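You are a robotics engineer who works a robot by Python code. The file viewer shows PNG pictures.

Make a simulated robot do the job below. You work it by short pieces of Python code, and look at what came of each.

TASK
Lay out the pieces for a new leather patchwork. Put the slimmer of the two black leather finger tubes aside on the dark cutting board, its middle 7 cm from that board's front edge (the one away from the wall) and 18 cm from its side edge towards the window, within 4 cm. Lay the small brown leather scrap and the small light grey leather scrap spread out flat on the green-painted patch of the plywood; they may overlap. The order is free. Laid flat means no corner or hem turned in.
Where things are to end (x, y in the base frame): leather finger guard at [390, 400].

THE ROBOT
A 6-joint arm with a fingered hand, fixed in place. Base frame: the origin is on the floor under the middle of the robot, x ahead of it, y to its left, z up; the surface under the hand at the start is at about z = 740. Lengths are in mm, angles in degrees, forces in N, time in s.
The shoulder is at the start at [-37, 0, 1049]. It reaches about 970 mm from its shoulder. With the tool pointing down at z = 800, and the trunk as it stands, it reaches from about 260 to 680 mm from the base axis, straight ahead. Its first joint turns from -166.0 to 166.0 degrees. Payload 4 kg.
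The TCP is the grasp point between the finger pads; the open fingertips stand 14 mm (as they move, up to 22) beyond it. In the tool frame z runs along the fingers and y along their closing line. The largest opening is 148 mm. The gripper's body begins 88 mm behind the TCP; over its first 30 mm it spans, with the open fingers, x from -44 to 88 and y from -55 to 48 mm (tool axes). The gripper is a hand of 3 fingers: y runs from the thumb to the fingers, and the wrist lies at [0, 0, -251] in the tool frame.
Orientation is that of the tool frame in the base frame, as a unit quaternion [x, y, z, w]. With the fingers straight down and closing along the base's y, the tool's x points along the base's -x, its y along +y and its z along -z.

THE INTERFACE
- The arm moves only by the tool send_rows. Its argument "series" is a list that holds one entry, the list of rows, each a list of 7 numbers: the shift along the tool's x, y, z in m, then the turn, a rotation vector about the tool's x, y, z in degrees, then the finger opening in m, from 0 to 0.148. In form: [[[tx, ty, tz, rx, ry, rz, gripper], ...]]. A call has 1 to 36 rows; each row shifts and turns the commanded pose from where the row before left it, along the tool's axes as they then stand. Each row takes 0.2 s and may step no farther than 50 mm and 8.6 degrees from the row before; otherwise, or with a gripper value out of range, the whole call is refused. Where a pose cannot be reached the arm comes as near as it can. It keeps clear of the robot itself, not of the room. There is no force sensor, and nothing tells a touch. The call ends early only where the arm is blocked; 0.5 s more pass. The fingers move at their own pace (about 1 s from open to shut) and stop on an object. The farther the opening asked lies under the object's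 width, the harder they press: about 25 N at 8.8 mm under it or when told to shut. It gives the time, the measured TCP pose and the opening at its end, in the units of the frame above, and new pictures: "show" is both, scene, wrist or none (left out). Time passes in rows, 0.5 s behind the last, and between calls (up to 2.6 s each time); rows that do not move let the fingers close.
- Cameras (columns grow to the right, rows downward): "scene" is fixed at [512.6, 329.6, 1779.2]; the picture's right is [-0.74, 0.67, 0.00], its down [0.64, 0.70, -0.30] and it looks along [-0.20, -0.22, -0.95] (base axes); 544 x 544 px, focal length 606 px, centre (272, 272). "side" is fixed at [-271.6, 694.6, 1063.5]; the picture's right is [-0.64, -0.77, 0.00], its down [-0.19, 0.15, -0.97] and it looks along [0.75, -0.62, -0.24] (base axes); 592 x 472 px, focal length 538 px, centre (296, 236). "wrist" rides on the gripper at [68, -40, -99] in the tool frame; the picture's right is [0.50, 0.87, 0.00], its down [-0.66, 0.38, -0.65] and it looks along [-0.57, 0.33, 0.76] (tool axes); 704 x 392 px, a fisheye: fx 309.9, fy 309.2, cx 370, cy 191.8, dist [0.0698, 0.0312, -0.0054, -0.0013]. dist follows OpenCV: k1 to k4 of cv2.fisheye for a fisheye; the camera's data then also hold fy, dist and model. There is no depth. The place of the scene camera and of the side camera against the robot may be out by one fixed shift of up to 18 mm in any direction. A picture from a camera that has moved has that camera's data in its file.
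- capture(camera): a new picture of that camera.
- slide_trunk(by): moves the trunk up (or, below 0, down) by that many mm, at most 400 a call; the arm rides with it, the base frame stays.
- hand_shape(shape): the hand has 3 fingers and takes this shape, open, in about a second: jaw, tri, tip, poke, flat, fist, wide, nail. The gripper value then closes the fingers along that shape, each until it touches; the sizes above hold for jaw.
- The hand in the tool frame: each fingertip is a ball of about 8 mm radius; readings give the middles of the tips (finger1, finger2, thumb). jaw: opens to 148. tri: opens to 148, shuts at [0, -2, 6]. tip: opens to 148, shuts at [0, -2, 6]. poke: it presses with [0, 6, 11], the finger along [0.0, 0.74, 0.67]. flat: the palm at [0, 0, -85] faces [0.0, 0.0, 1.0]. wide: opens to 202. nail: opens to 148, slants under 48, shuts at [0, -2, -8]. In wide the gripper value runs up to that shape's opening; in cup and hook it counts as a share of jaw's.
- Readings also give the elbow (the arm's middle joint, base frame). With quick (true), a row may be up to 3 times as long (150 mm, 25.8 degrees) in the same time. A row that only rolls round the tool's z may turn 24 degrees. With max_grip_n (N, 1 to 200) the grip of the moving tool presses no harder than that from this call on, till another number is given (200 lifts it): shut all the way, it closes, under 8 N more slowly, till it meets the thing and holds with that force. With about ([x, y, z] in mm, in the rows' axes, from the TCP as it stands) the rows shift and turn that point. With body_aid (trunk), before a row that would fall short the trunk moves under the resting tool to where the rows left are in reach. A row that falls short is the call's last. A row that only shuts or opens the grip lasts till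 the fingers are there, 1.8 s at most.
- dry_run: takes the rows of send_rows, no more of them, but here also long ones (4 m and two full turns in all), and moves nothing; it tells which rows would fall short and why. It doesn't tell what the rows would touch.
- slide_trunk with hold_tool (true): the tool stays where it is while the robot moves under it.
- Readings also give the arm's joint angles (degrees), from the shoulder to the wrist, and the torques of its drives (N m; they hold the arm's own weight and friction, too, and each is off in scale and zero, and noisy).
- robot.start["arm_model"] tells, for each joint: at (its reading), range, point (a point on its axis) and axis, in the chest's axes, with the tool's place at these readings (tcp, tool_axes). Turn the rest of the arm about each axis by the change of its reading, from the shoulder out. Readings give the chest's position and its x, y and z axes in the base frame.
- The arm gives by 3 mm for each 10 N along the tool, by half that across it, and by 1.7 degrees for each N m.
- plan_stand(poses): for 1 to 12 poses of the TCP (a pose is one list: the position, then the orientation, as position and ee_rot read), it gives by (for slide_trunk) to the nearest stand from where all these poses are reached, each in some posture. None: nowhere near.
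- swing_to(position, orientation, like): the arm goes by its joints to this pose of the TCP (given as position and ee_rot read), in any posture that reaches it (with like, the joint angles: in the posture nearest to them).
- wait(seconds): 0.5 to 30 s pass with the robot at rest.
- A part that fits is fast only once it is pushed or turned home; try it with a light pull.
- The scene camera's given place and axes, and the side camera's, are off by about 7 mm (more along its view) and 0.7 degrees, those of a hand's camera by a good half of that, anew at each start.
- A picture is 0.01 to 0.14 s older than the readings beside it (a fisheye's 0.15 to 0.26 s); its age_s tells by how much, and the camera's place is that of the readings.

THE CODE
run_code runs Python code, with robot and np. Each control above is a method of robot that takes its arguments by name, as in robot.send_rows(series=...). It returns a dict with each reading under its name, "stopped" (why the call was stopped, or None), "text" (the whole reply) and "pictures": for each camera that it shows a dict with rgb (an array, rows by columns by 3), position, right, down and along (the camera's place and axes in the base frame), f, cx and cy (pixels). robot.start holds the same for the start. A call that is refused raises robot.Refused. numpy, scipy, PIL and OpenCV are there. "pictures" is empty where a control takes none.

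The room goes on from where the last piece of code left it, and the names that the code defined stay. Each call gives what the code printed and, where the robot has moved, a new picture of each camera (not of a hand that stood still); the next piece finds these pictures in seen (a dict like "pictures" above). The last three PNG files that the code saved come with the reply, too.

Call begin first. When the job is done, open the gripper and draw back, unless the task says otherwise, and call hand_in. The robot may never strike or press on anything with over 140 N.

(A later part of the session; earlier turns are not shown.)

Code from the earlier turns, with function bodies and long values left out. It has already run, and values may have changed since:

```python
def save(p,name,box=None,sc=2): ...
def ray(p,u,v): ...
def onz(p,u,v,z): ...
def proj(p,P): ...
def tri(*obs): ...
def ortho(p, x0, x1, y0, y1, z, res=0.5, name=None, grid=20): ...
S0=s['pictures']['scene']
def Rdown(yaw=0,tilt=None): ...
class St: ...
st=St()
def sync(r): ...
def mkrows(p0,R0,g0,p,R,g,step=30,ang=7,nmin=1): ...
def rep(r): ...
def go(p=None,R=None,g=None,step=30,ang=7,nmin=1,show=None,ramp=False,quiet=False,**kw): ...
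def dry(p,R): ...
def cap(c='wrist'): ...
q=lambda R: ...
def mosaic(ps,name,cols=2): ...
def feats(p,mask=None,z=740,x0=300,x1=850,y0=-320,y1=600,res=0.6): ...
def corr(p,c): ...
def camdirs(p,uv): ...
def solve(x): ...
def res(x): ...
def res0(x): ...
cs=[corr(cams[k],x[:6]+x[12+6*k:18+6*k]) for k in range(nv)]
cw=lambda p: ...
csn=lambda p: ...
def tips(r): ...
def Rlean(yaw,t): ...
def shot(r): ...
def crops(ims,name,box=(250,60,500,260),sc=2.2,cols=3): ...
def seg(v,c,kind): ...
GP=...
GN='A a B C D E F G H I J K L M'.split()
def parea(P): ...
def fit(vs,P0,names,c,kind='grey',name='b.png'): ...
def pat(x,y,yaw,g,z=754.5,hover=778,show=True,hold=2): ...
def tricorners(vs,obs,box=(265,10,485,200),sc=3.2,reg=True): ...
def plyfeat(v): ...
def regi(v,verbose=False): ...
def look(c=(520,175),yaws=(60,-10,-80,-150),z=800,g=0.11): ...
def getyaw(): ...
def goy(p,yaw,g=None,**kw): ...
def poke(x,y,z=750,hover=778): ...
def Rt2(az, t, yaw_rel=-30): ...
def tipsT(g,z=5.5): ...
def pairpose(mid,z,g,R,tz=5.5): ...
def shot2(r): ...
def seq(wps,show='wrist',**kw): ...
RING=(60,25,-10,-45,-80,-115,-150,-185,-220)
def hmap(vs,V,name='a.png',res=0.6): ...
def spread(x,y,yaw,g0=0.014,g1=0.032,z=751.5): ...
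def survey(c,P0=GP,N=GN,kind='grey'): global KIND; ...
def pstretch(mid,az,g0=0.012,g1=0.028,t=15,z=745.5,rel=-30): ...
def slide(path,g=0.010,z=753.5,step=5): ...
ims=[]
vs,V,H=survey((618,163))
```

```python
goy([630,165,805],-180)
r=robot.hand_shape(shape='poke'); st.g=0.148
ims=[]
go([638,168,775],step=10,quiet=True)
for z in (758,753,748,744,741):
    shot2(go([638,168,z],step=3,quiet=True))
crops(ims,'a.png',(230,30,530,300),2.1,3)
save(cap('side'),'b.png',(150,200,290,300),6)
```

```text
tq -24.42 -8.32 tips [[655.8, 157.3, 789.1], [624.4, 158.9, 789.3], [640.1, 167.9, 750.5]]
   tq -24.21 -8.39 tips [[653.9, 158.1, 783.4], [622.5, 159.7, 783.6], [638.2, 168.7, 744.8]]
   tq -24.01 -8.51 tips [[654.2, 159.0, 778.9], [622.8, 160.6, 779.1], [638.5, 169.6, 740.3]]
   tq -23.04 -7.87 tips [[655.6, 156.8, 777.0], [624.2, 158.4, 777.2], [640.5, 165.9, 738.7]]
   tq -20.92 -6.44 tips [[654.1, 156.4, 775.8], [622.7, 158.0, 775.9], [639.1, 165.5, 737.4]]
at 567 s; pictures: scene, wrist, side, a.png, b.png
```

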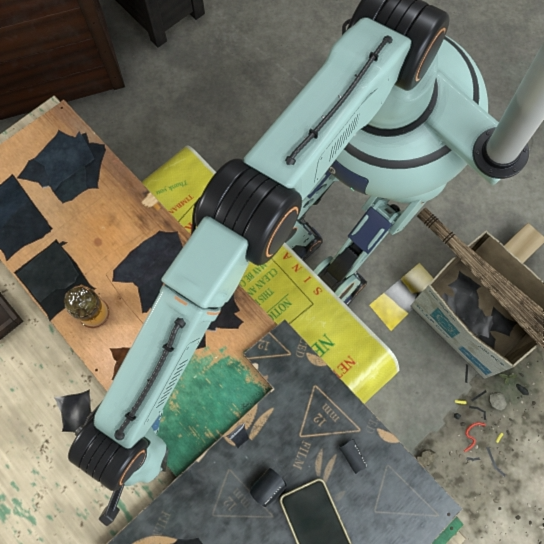

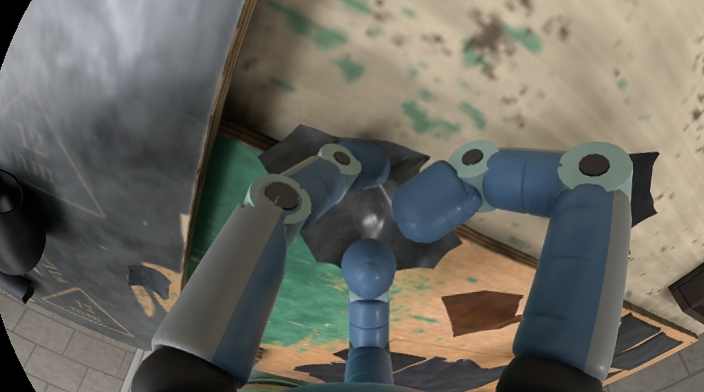

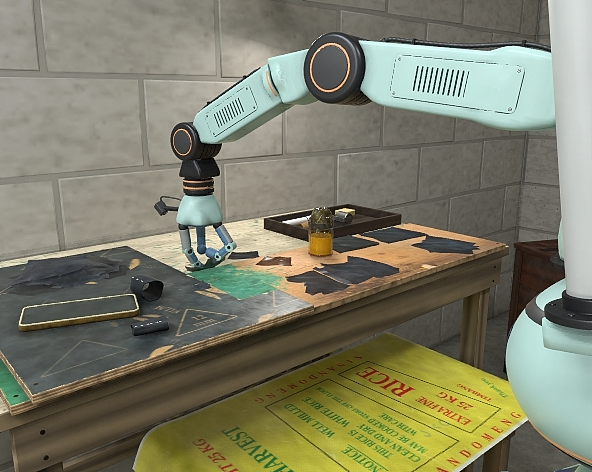

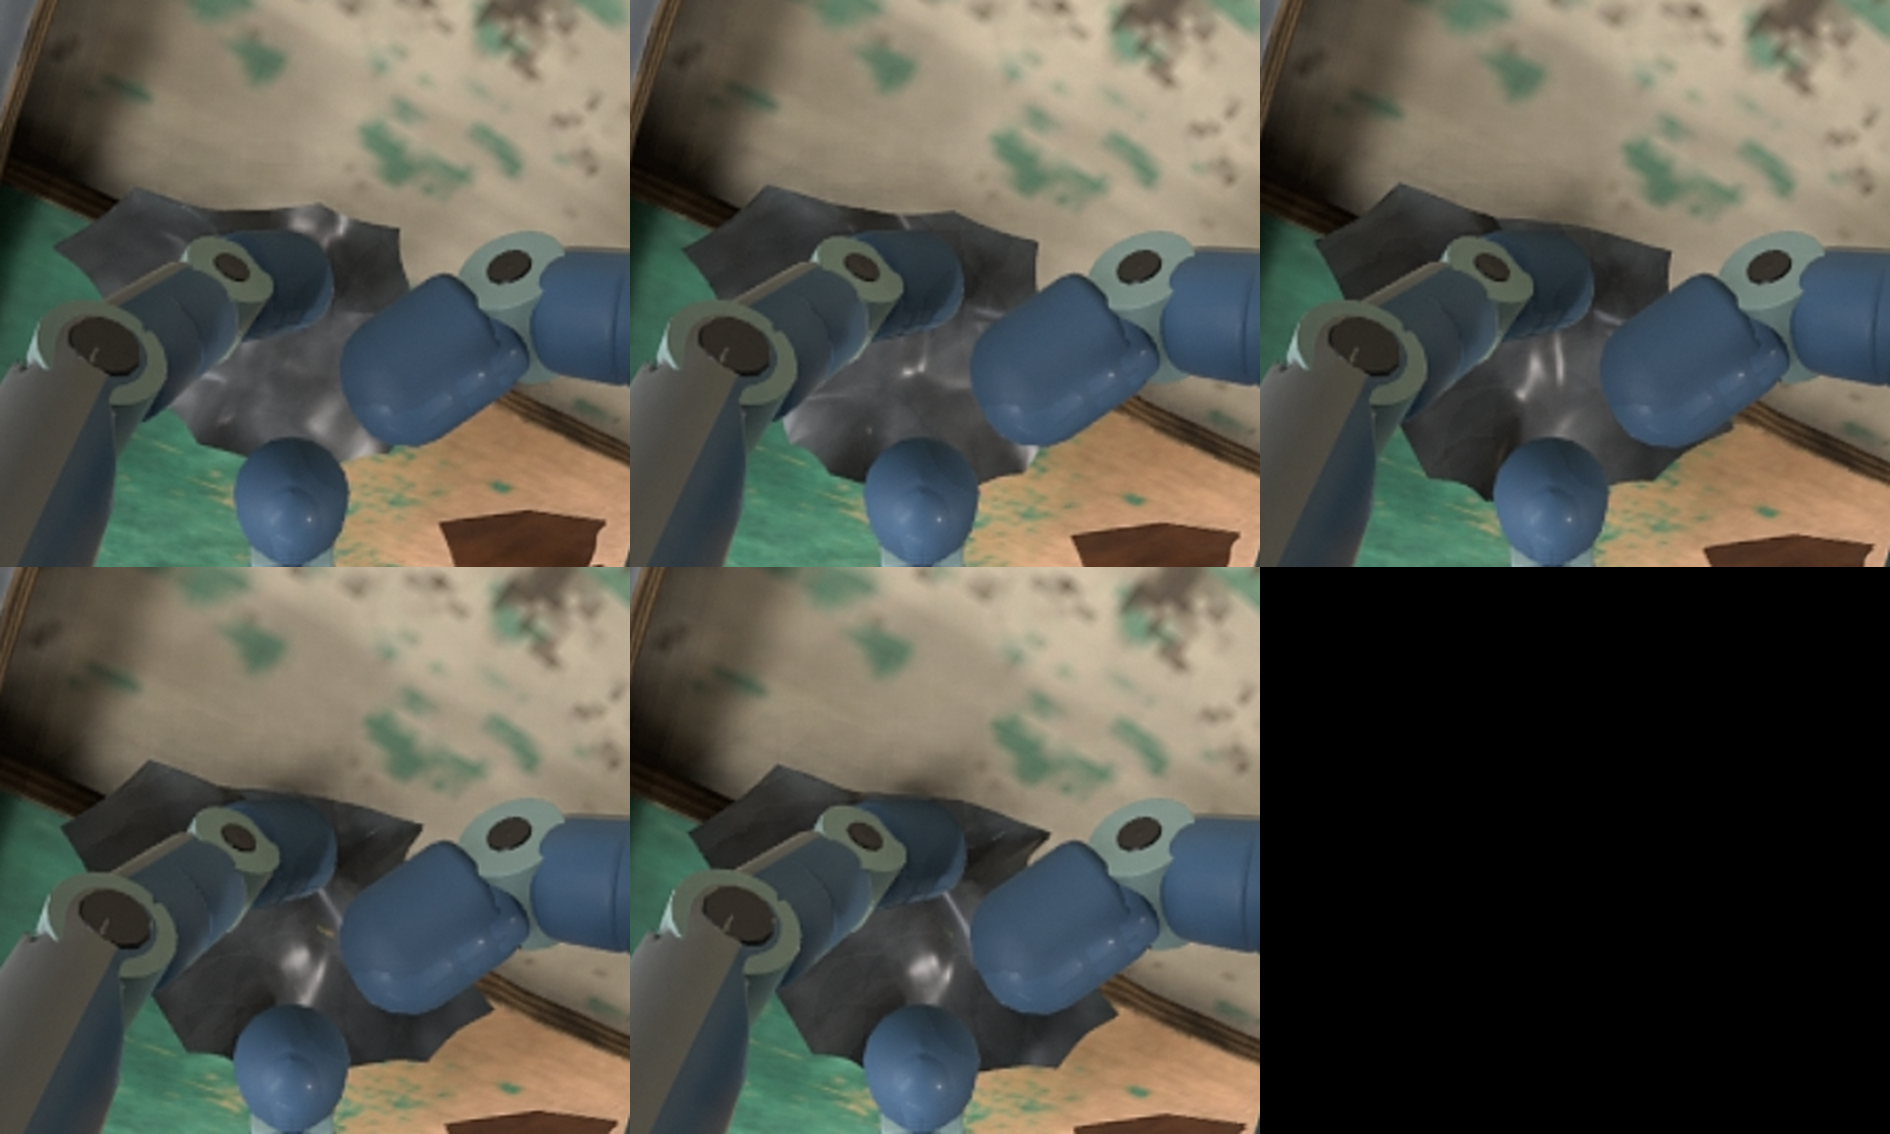

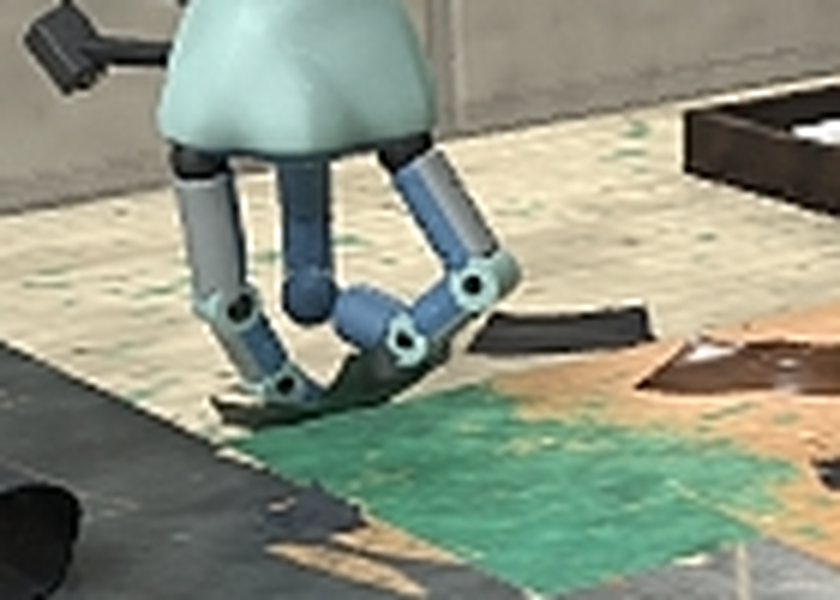

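```python
go([638,168,780],step=4,quiet=True)
go([630,165,808],quiet=True)
r=robot.hand_shape(shape='tip'); st.g=0.148
vs=look((618,163),yaws=RING,z=800);V=fit(vs[::2],GP,GN,(618,163))
```

```text
A(636,213,h8.0) a(641,205,h2.6) B(649,200,h0.5) C(645,181,h-4.3) D(649,160,h-10.4) E(648,143,h-5.0) F(632,133,h7.2) G(619,117,h9.2) H(599,128,h4.7) I(594,140,h5.6) J(587,151,h4.2) K(596,172,h17.0) L(597,182,h16.6) M(608,193,h5.7)
area ratio 0.757 rms 1.33
at 583 s; pictures: scene, wrist, side, b.png
```

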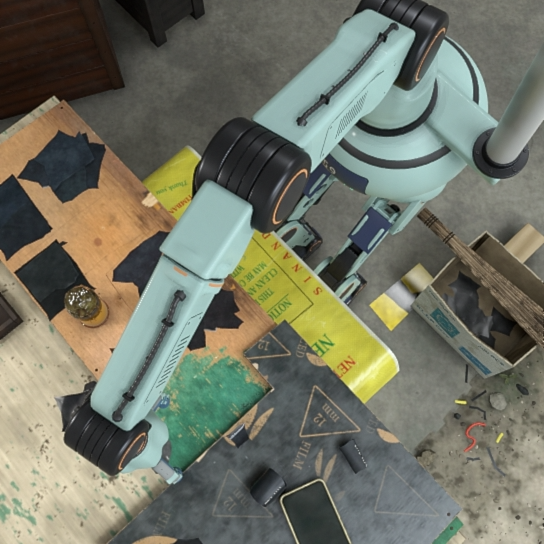

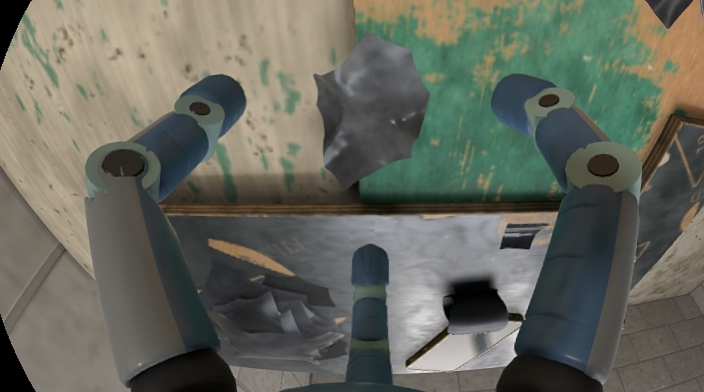

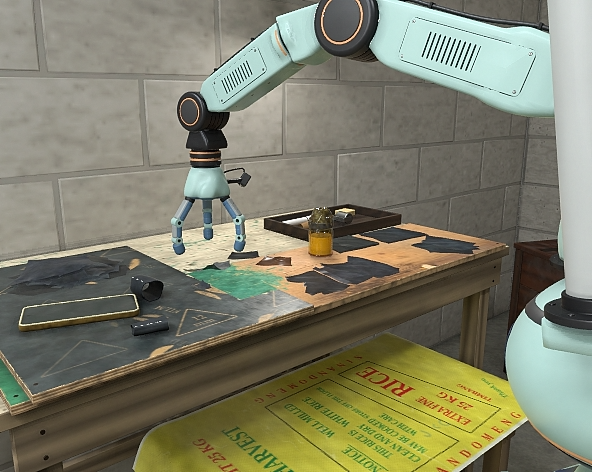

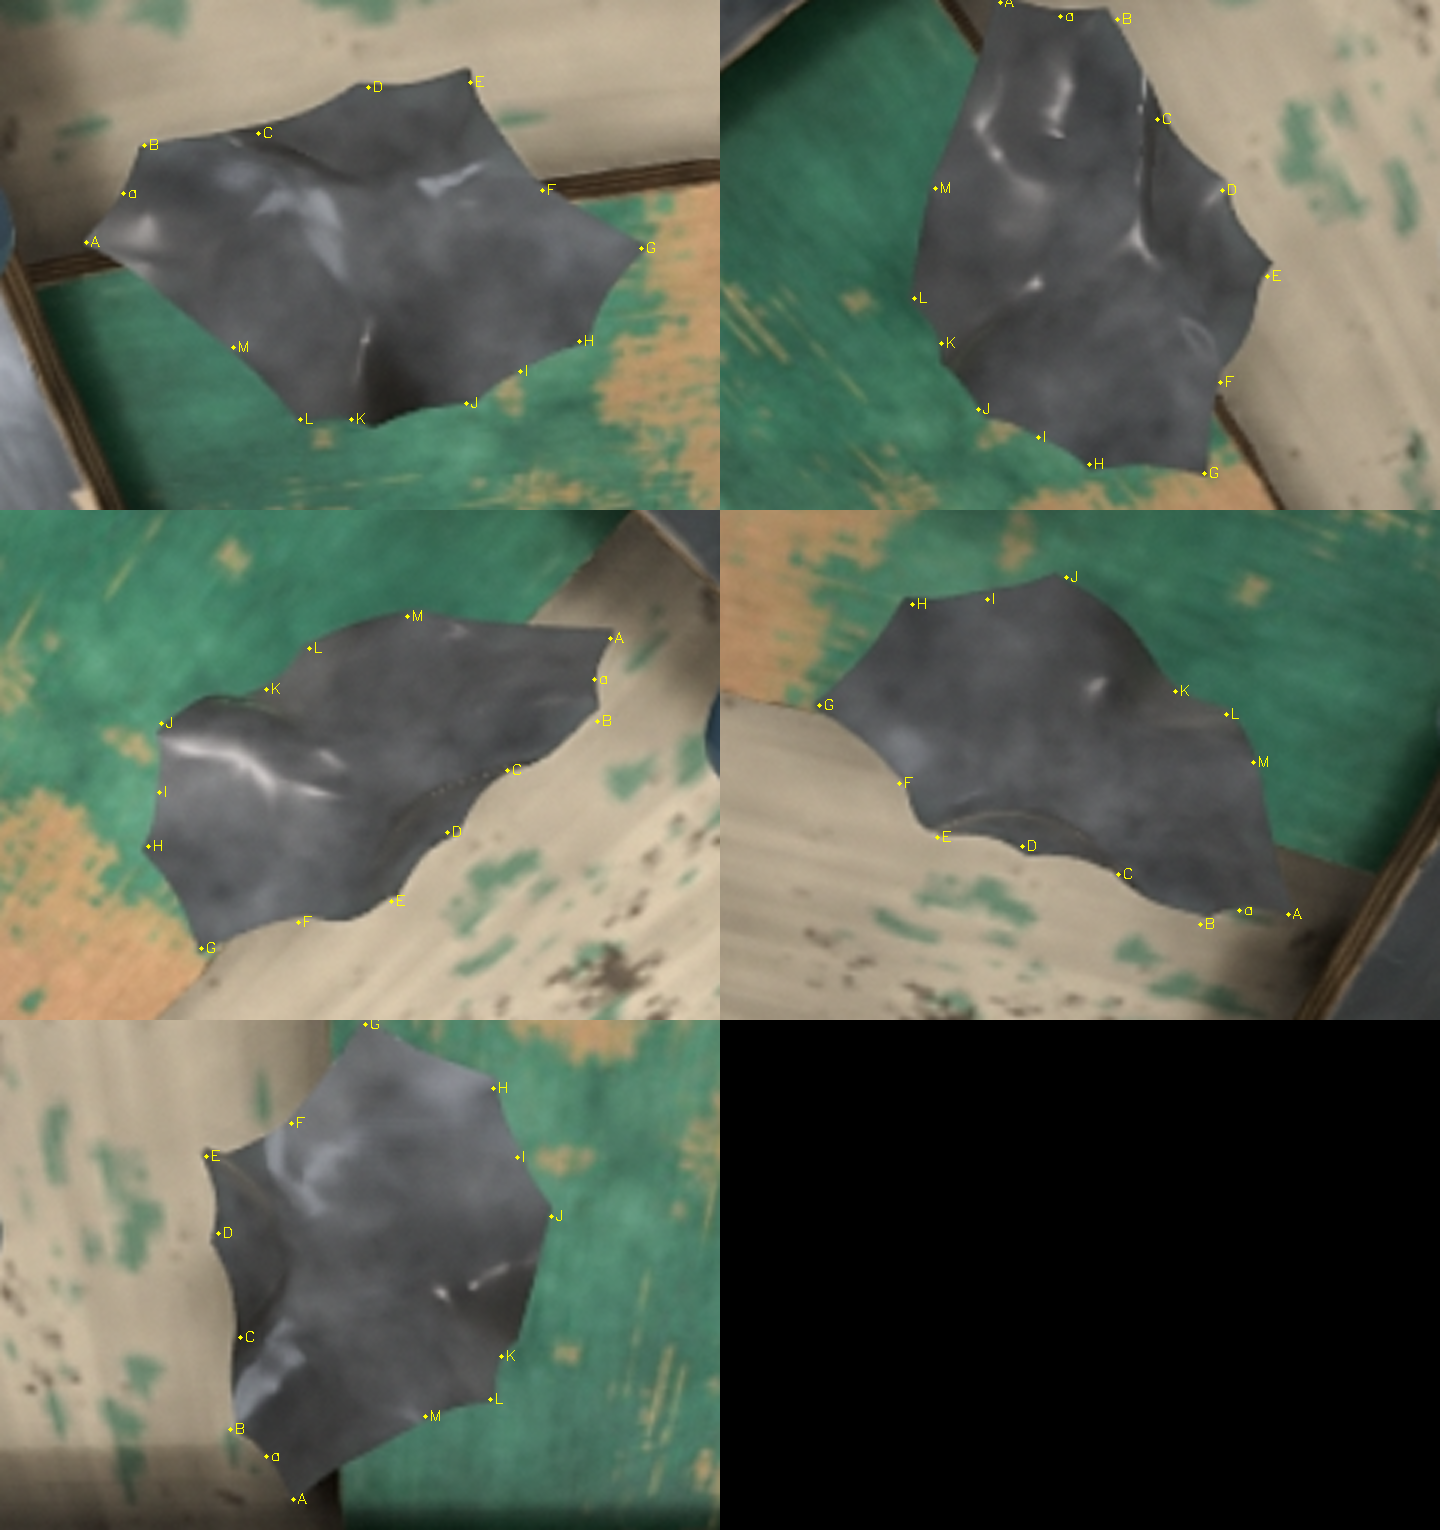

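```python
goy([610,160,808],-30)
r=robot.hand_shape(shape='poke'); st.g=0.148
ims=[]
go([610,160,778],step=10,quiet=True);go([610,160,762],step=5,quiet=True)
shot2(go([610,160,754],step=3,quiet=True))
shot2(go([590,161,754],step=4,quiet=True))
shot2(go([545,163,754],step=5,quiet=True))
go([545,163,785],step=5,quiet=True)
crops(ims,'c.png',(230,30,530,300),2.1,3)
go([550,163,808],quiet=True)
r=robot.hand_shape(shape='tip'); st.g=0.148
vs,V,H=survey((553,166))
```

```text
tq -21.33 -7.64 tips [[601.1, 175.3, 785.8], [629.0, 160.8, 786.6], [611.3, 160.0, 748.4]]
   tq -19.63 -6.17 tips [[581.7, 175.9, 786.9], [609.6, 161.4, 787.8], [592.1, 160.1, 750.1]]
   tq -17.59 -4.97 tips [[536.4, 178.4, 787.3], [564.2, 163.9, 788.2], [545.5, 162.5, 750.3]]
A(567,212,h9.1) a(575,204,h6.0) B(581,200,h6.5) C(580,182,h5.2) D(584,159,h1.2) E(584,142,h5.5) F(565,135,h13.8) G(551,116,h12.2) H(532,126,h3.3) I(527,139,h2.6) J(521,149,h0.3) K(525,170,h11.6) L(528,182,h9.7) M(543,194,h1.8)
area ratio 0.789 rms 0.94
height pct 50/90/max [ 4.  8. 11.]
at 612 s; pictures: scene, wrist, side, c.png, b.png, a.png
```

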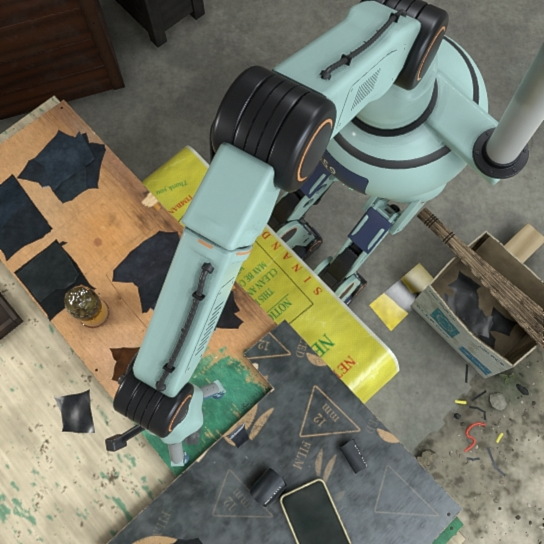

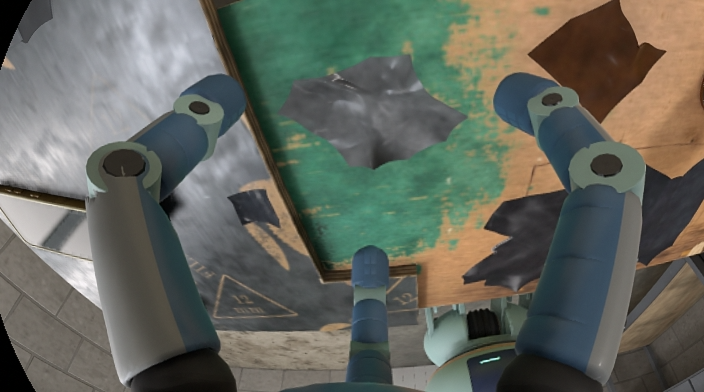

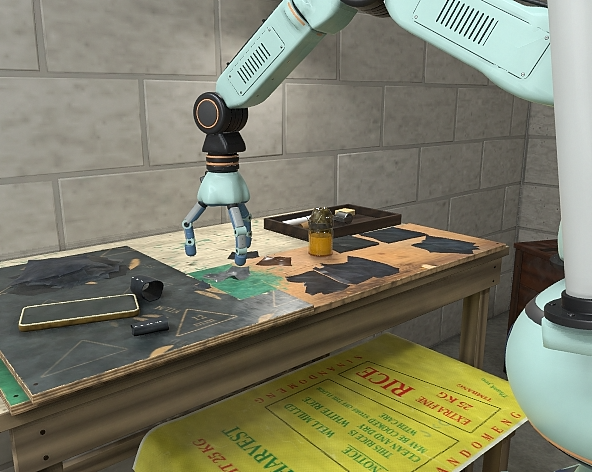

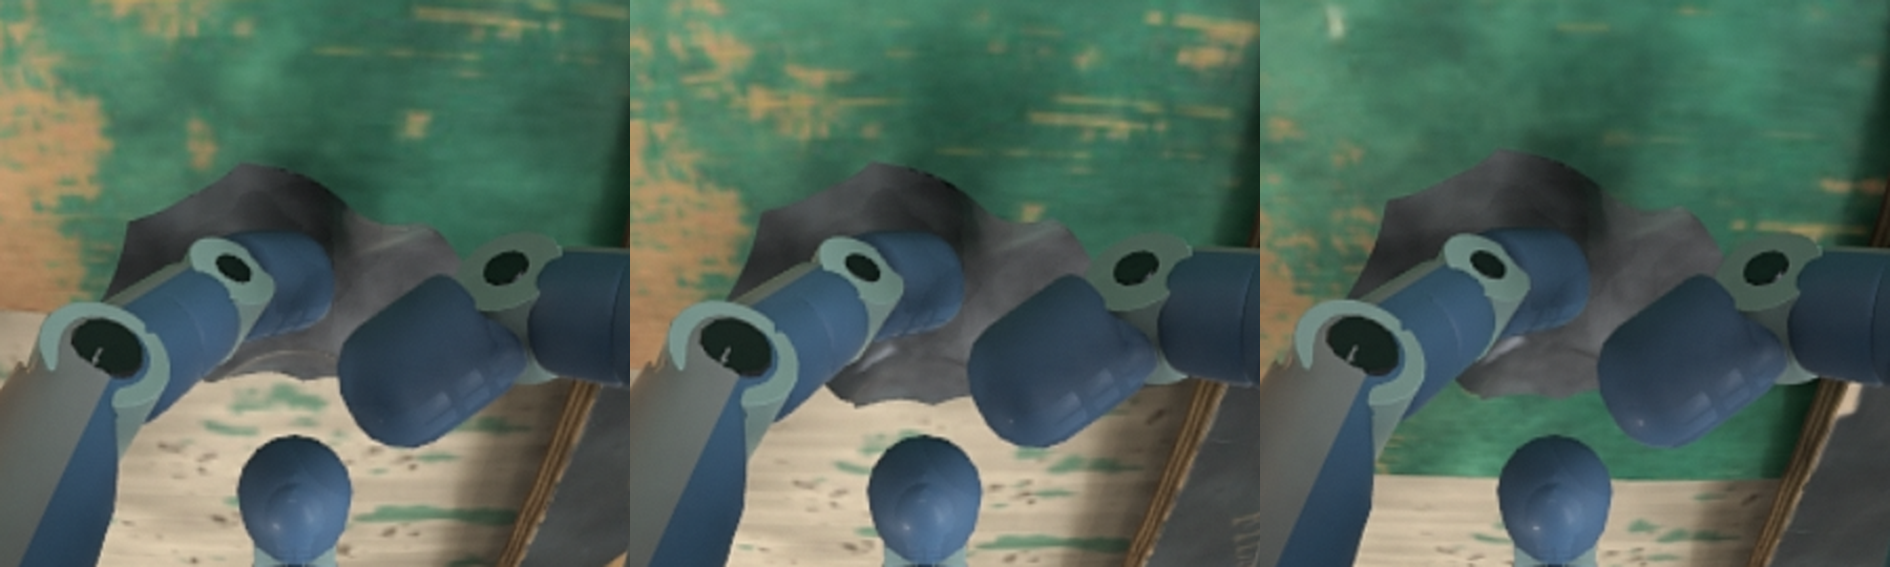

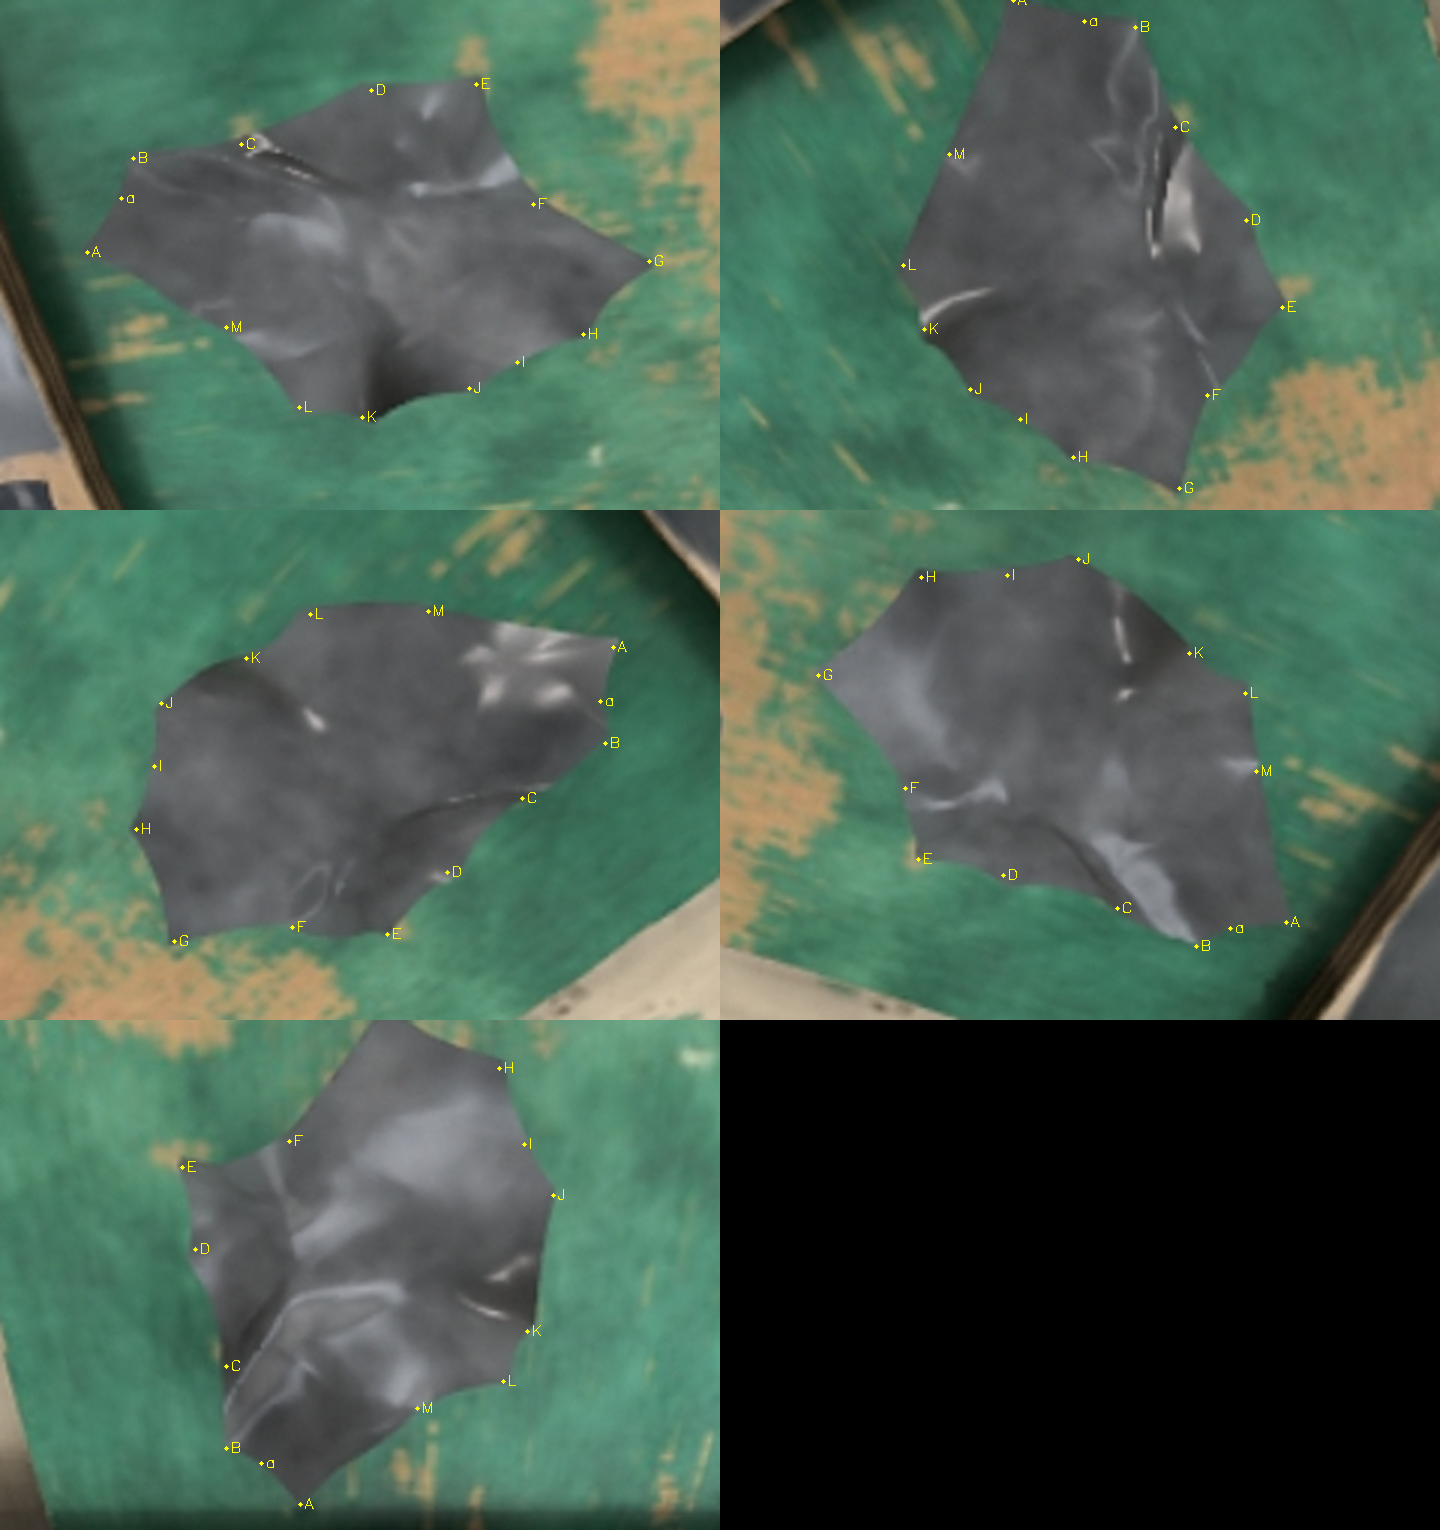

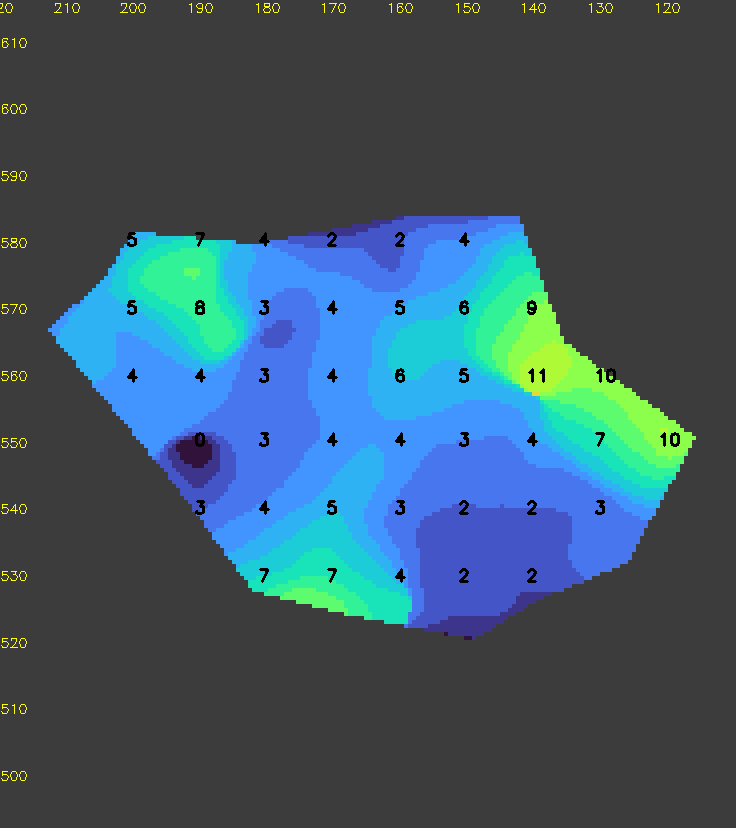

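```python
def pokes(pts,yaw,z=751):
    goy([pts[0][0],pts[0][1],808],yaw)
    robot.hand_shape(shape='poke'); st.g=0.148
    for x,y in pts: poke(x,y,z=z)
    go([st.p[0],st.p[1],808],quiet=True)
    robot.hand_shape(shape='tip'); st.g=0.148
ims=[]
pokes([(567,139),(527,168)],-120)
crops(ims,'c.png',(250,30,500,250),2.6,2)
vs,V,H=survey((553,166))
```

```text
tq -16.88 -5.84 tip [568.11 137.49 749.21]
   tq -15.4 -5.58 tip [527.38 166.77 749.01]
A(567,216,h20.4) a(573,207,h19.4) B(580,202,h19.7) C(577,185,h17.3) D(580,164,h3.7) E(578,147,h3.3) F(556,137,h9.0) G(542,122,h5.8) H(524,137,h1.6) I(521,149,h2.5) J(516,159,h0.4) K(522,180,h9.4) L(528,192,h7.1) M(543,200,h1.7)
area ratio 0.778 rms 0.98
height pct 50/90/max [ 5. 13. 17.]
at 642 s; pictures: scene, wrist, side, c.png, b.png, a.png
```

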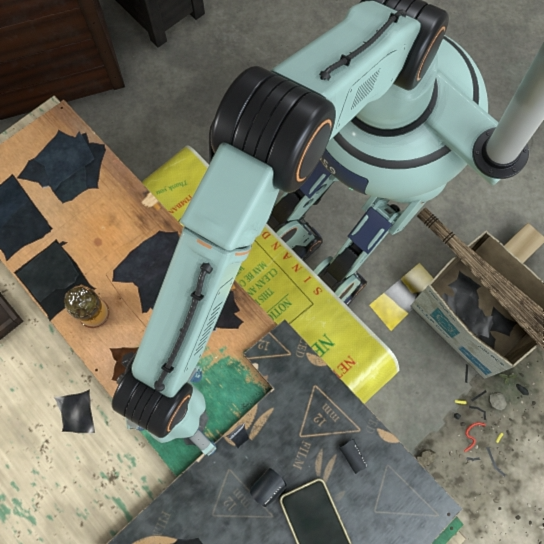

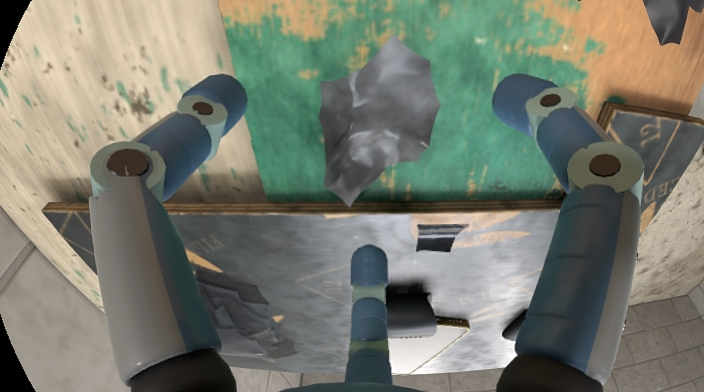

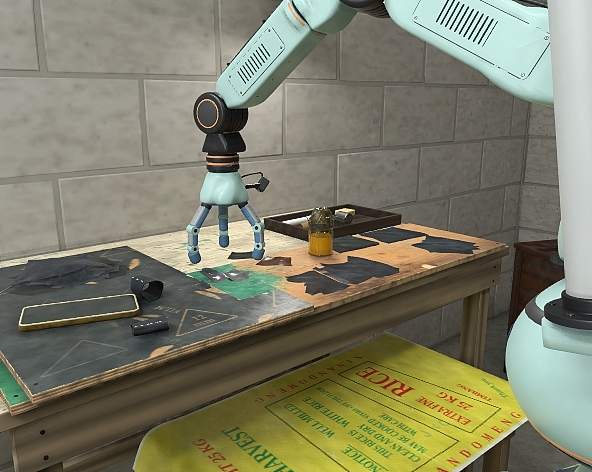

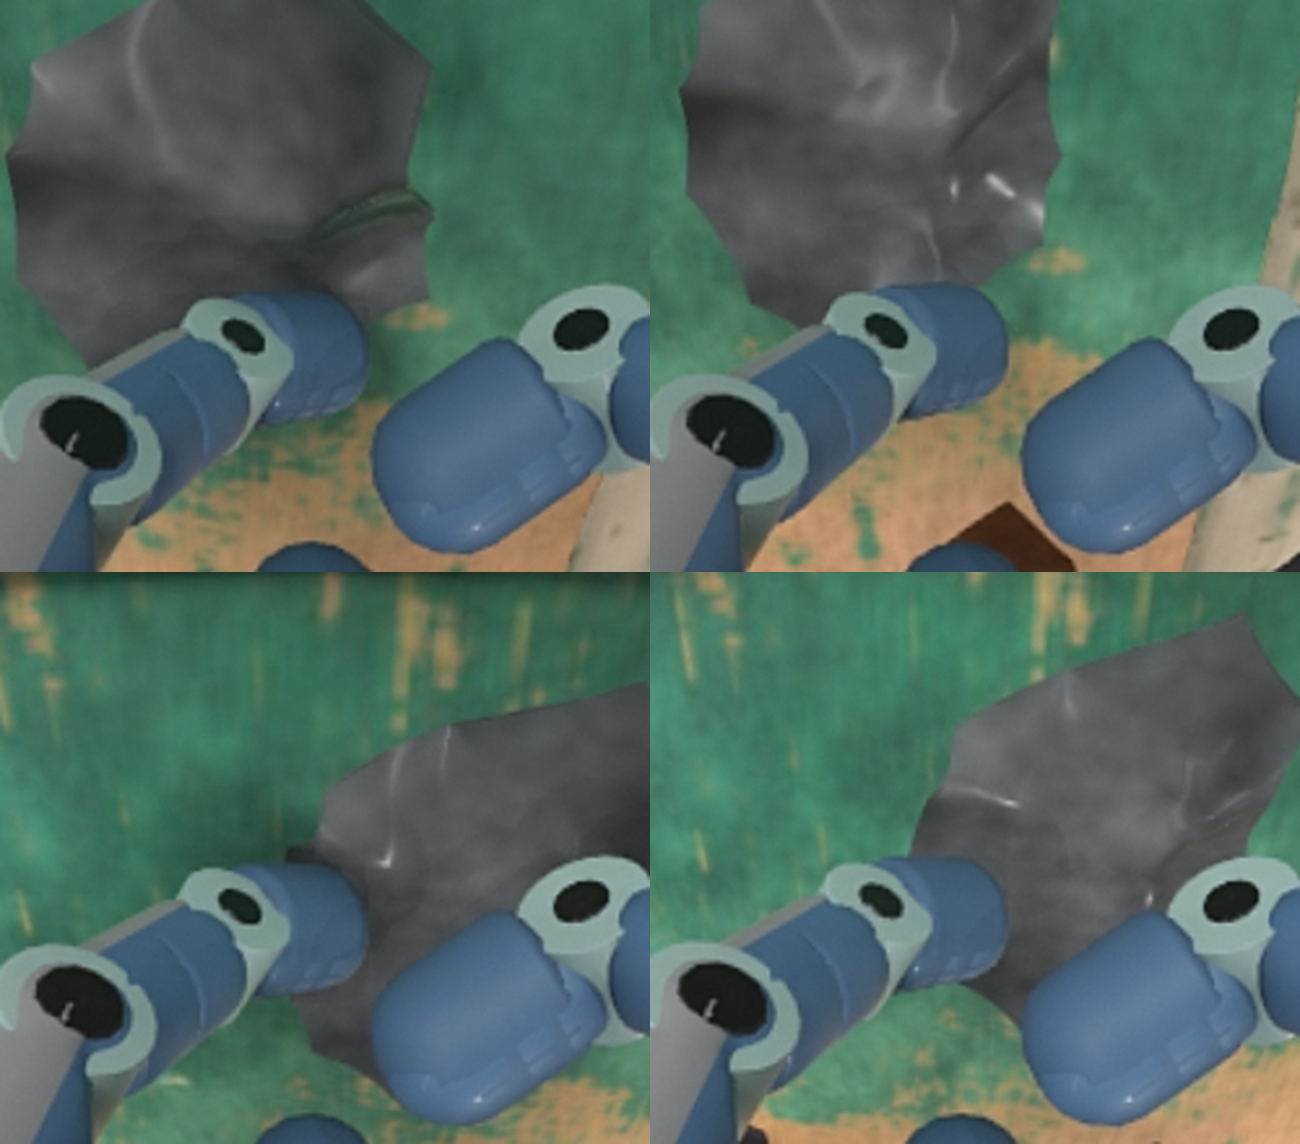

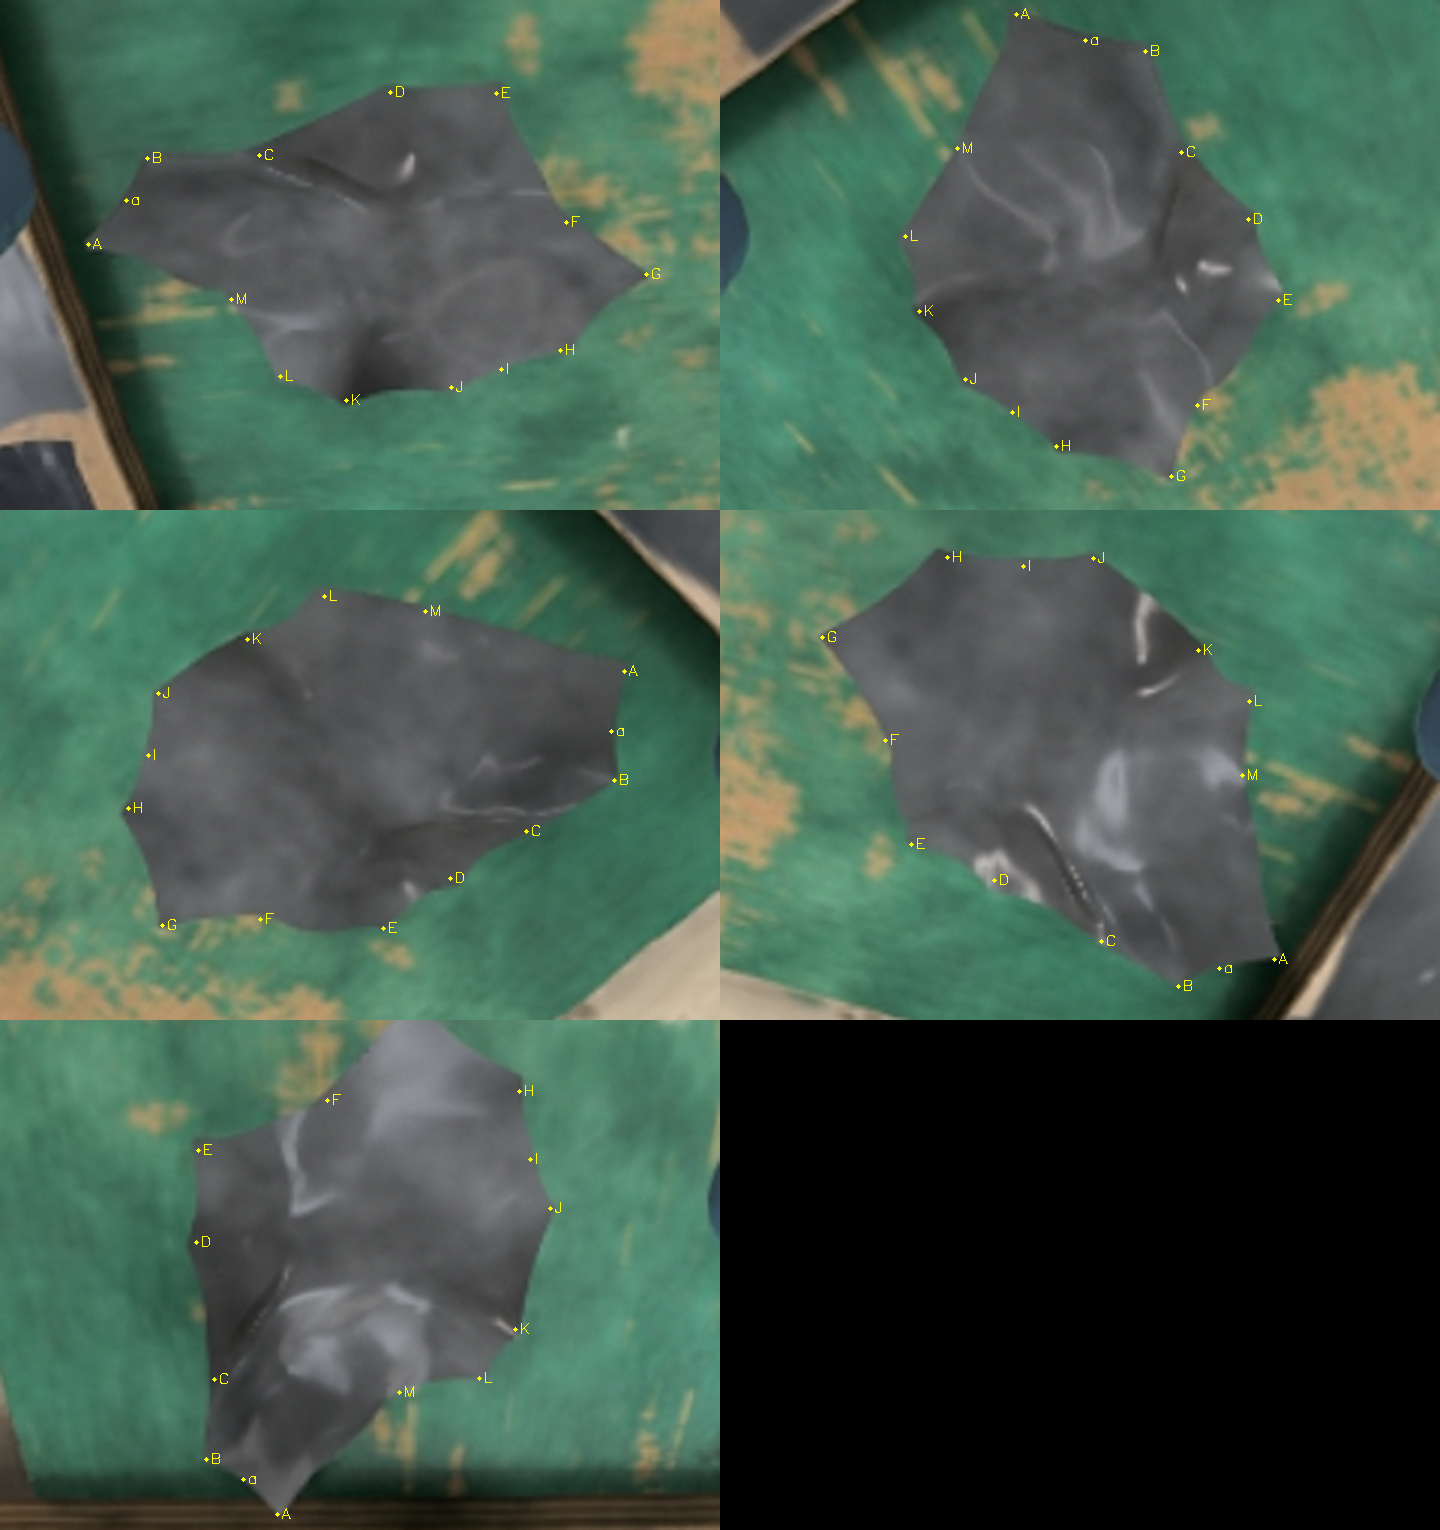

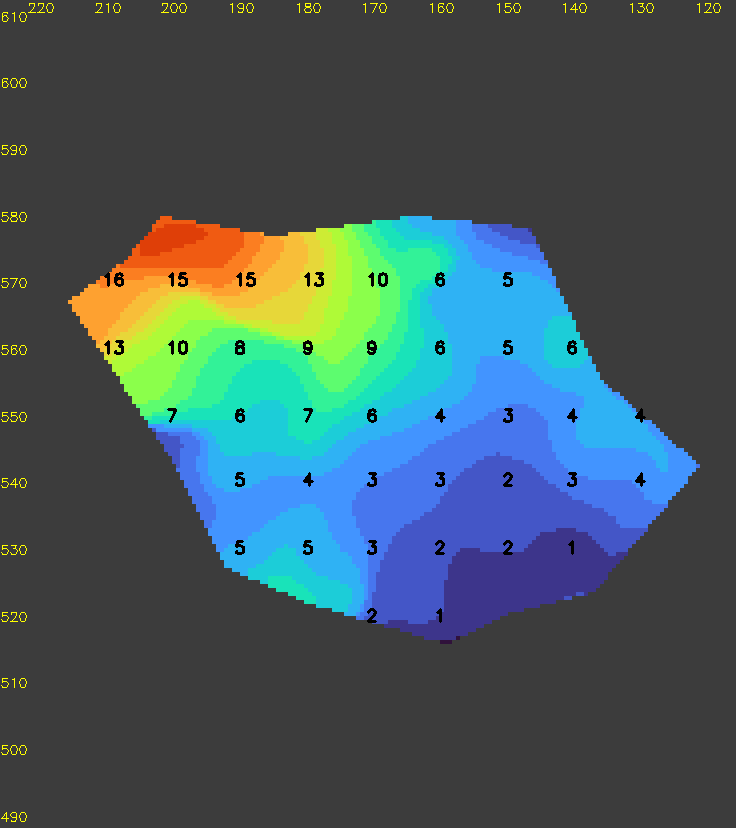

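```python
import os
print(os.getcwd(), sorted(os.listdir('.'))[:60])
# pressed-state lengths and earlier flat views kept in memory
mosaic([ortho(cs[k],390,500,-280,-140,741.5,0.25,None,20) for k in (3,4,5)]+[ortho(csn(S0),390,500,-280,-140,741.5,0.25,None,20)],'a.png',2)
```

```text
/workdir/runs/start0 ['.link', '.mark', '.new', '.shown', 'a.png', 'b.png', 'c.png', 'now.json', 'pics', 'printed.txt']
at 642 s; pictures: a.png
```

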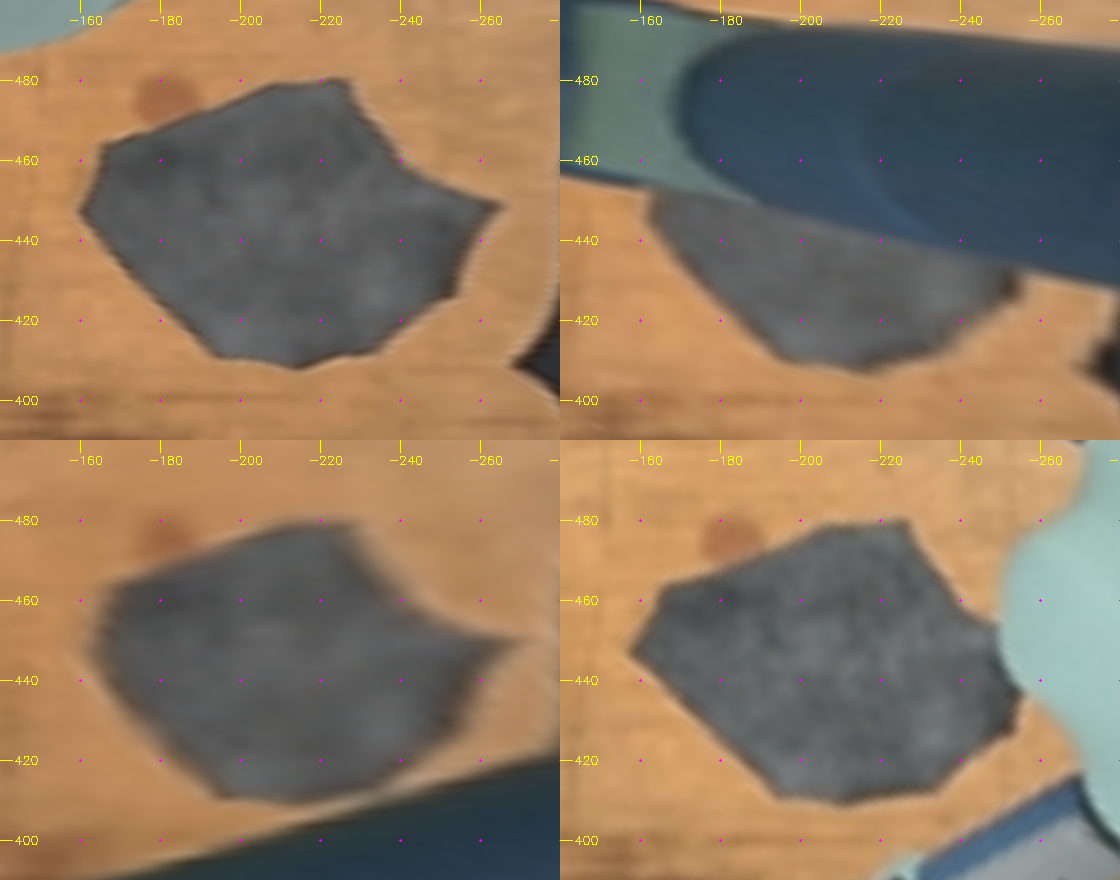

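```python
ims=[]
spread(562,170.5,59,g0=0.014,g1=0.036,z=748.5)
crops(ims,'c.png',(250,30,500,250),2.6,2)
vs,V,H=survey((555,168))
def chords(V): 
    d=lambda a,b:round(float(np.linalg.norm(V[GN.index(a)]-V[GN.index(b)])),1)
    print({k:d(*k) for k in ('AG','DK','EL','BJ','AD','CM','FJ')})
chords(V);chords(np.c_[GP,np.zeros(len(GP))])
```

```text
tq -13.71 -5.11 tips [[548.9, 164.0, 749.7], [562.3, 185.5, 750.3], [575.2, 163.7, 750.2]]
   tq -22.5 -7.5 tips [[533.8, 154.8, 776.0], [561.7, 203.6, 776.8], [587.1, 155.3, 776.3]]
A(565,225,h11.5) a(571,217,h8.1) B(579,212,h7.4) C(576,193,h5.9) D(580,172,h0.5) E(578,155,h6.2) F(559,147,h13.7) G(544,129,h12.4) H(526,141,h3.0) I(522,153,h2.7) J(516,163,h0.2) K(521,184,h11.0) L(524,196,h8.0) M(544,210,h2.8)
area ratio 0.795 rms 0.96
height pct 50/90/max [ 4.  8. 10.]
{'AG': 98.1, 'DK': 61.0, 'EL': 68.0, 'BJ': 79.9, 'AD': 56.5, 'CM': 36.8, 'FJ': 47.9}
{'AG': 108.5, 'DK': 72.5, 'EL': 77.6, 'BJ': 87.5, 'AD': 62.1, 'CM': 40.0, 'FJ': 48.0}
at 662 s; pictures: scene, wrist, side, c.png, b.png, a.png
```

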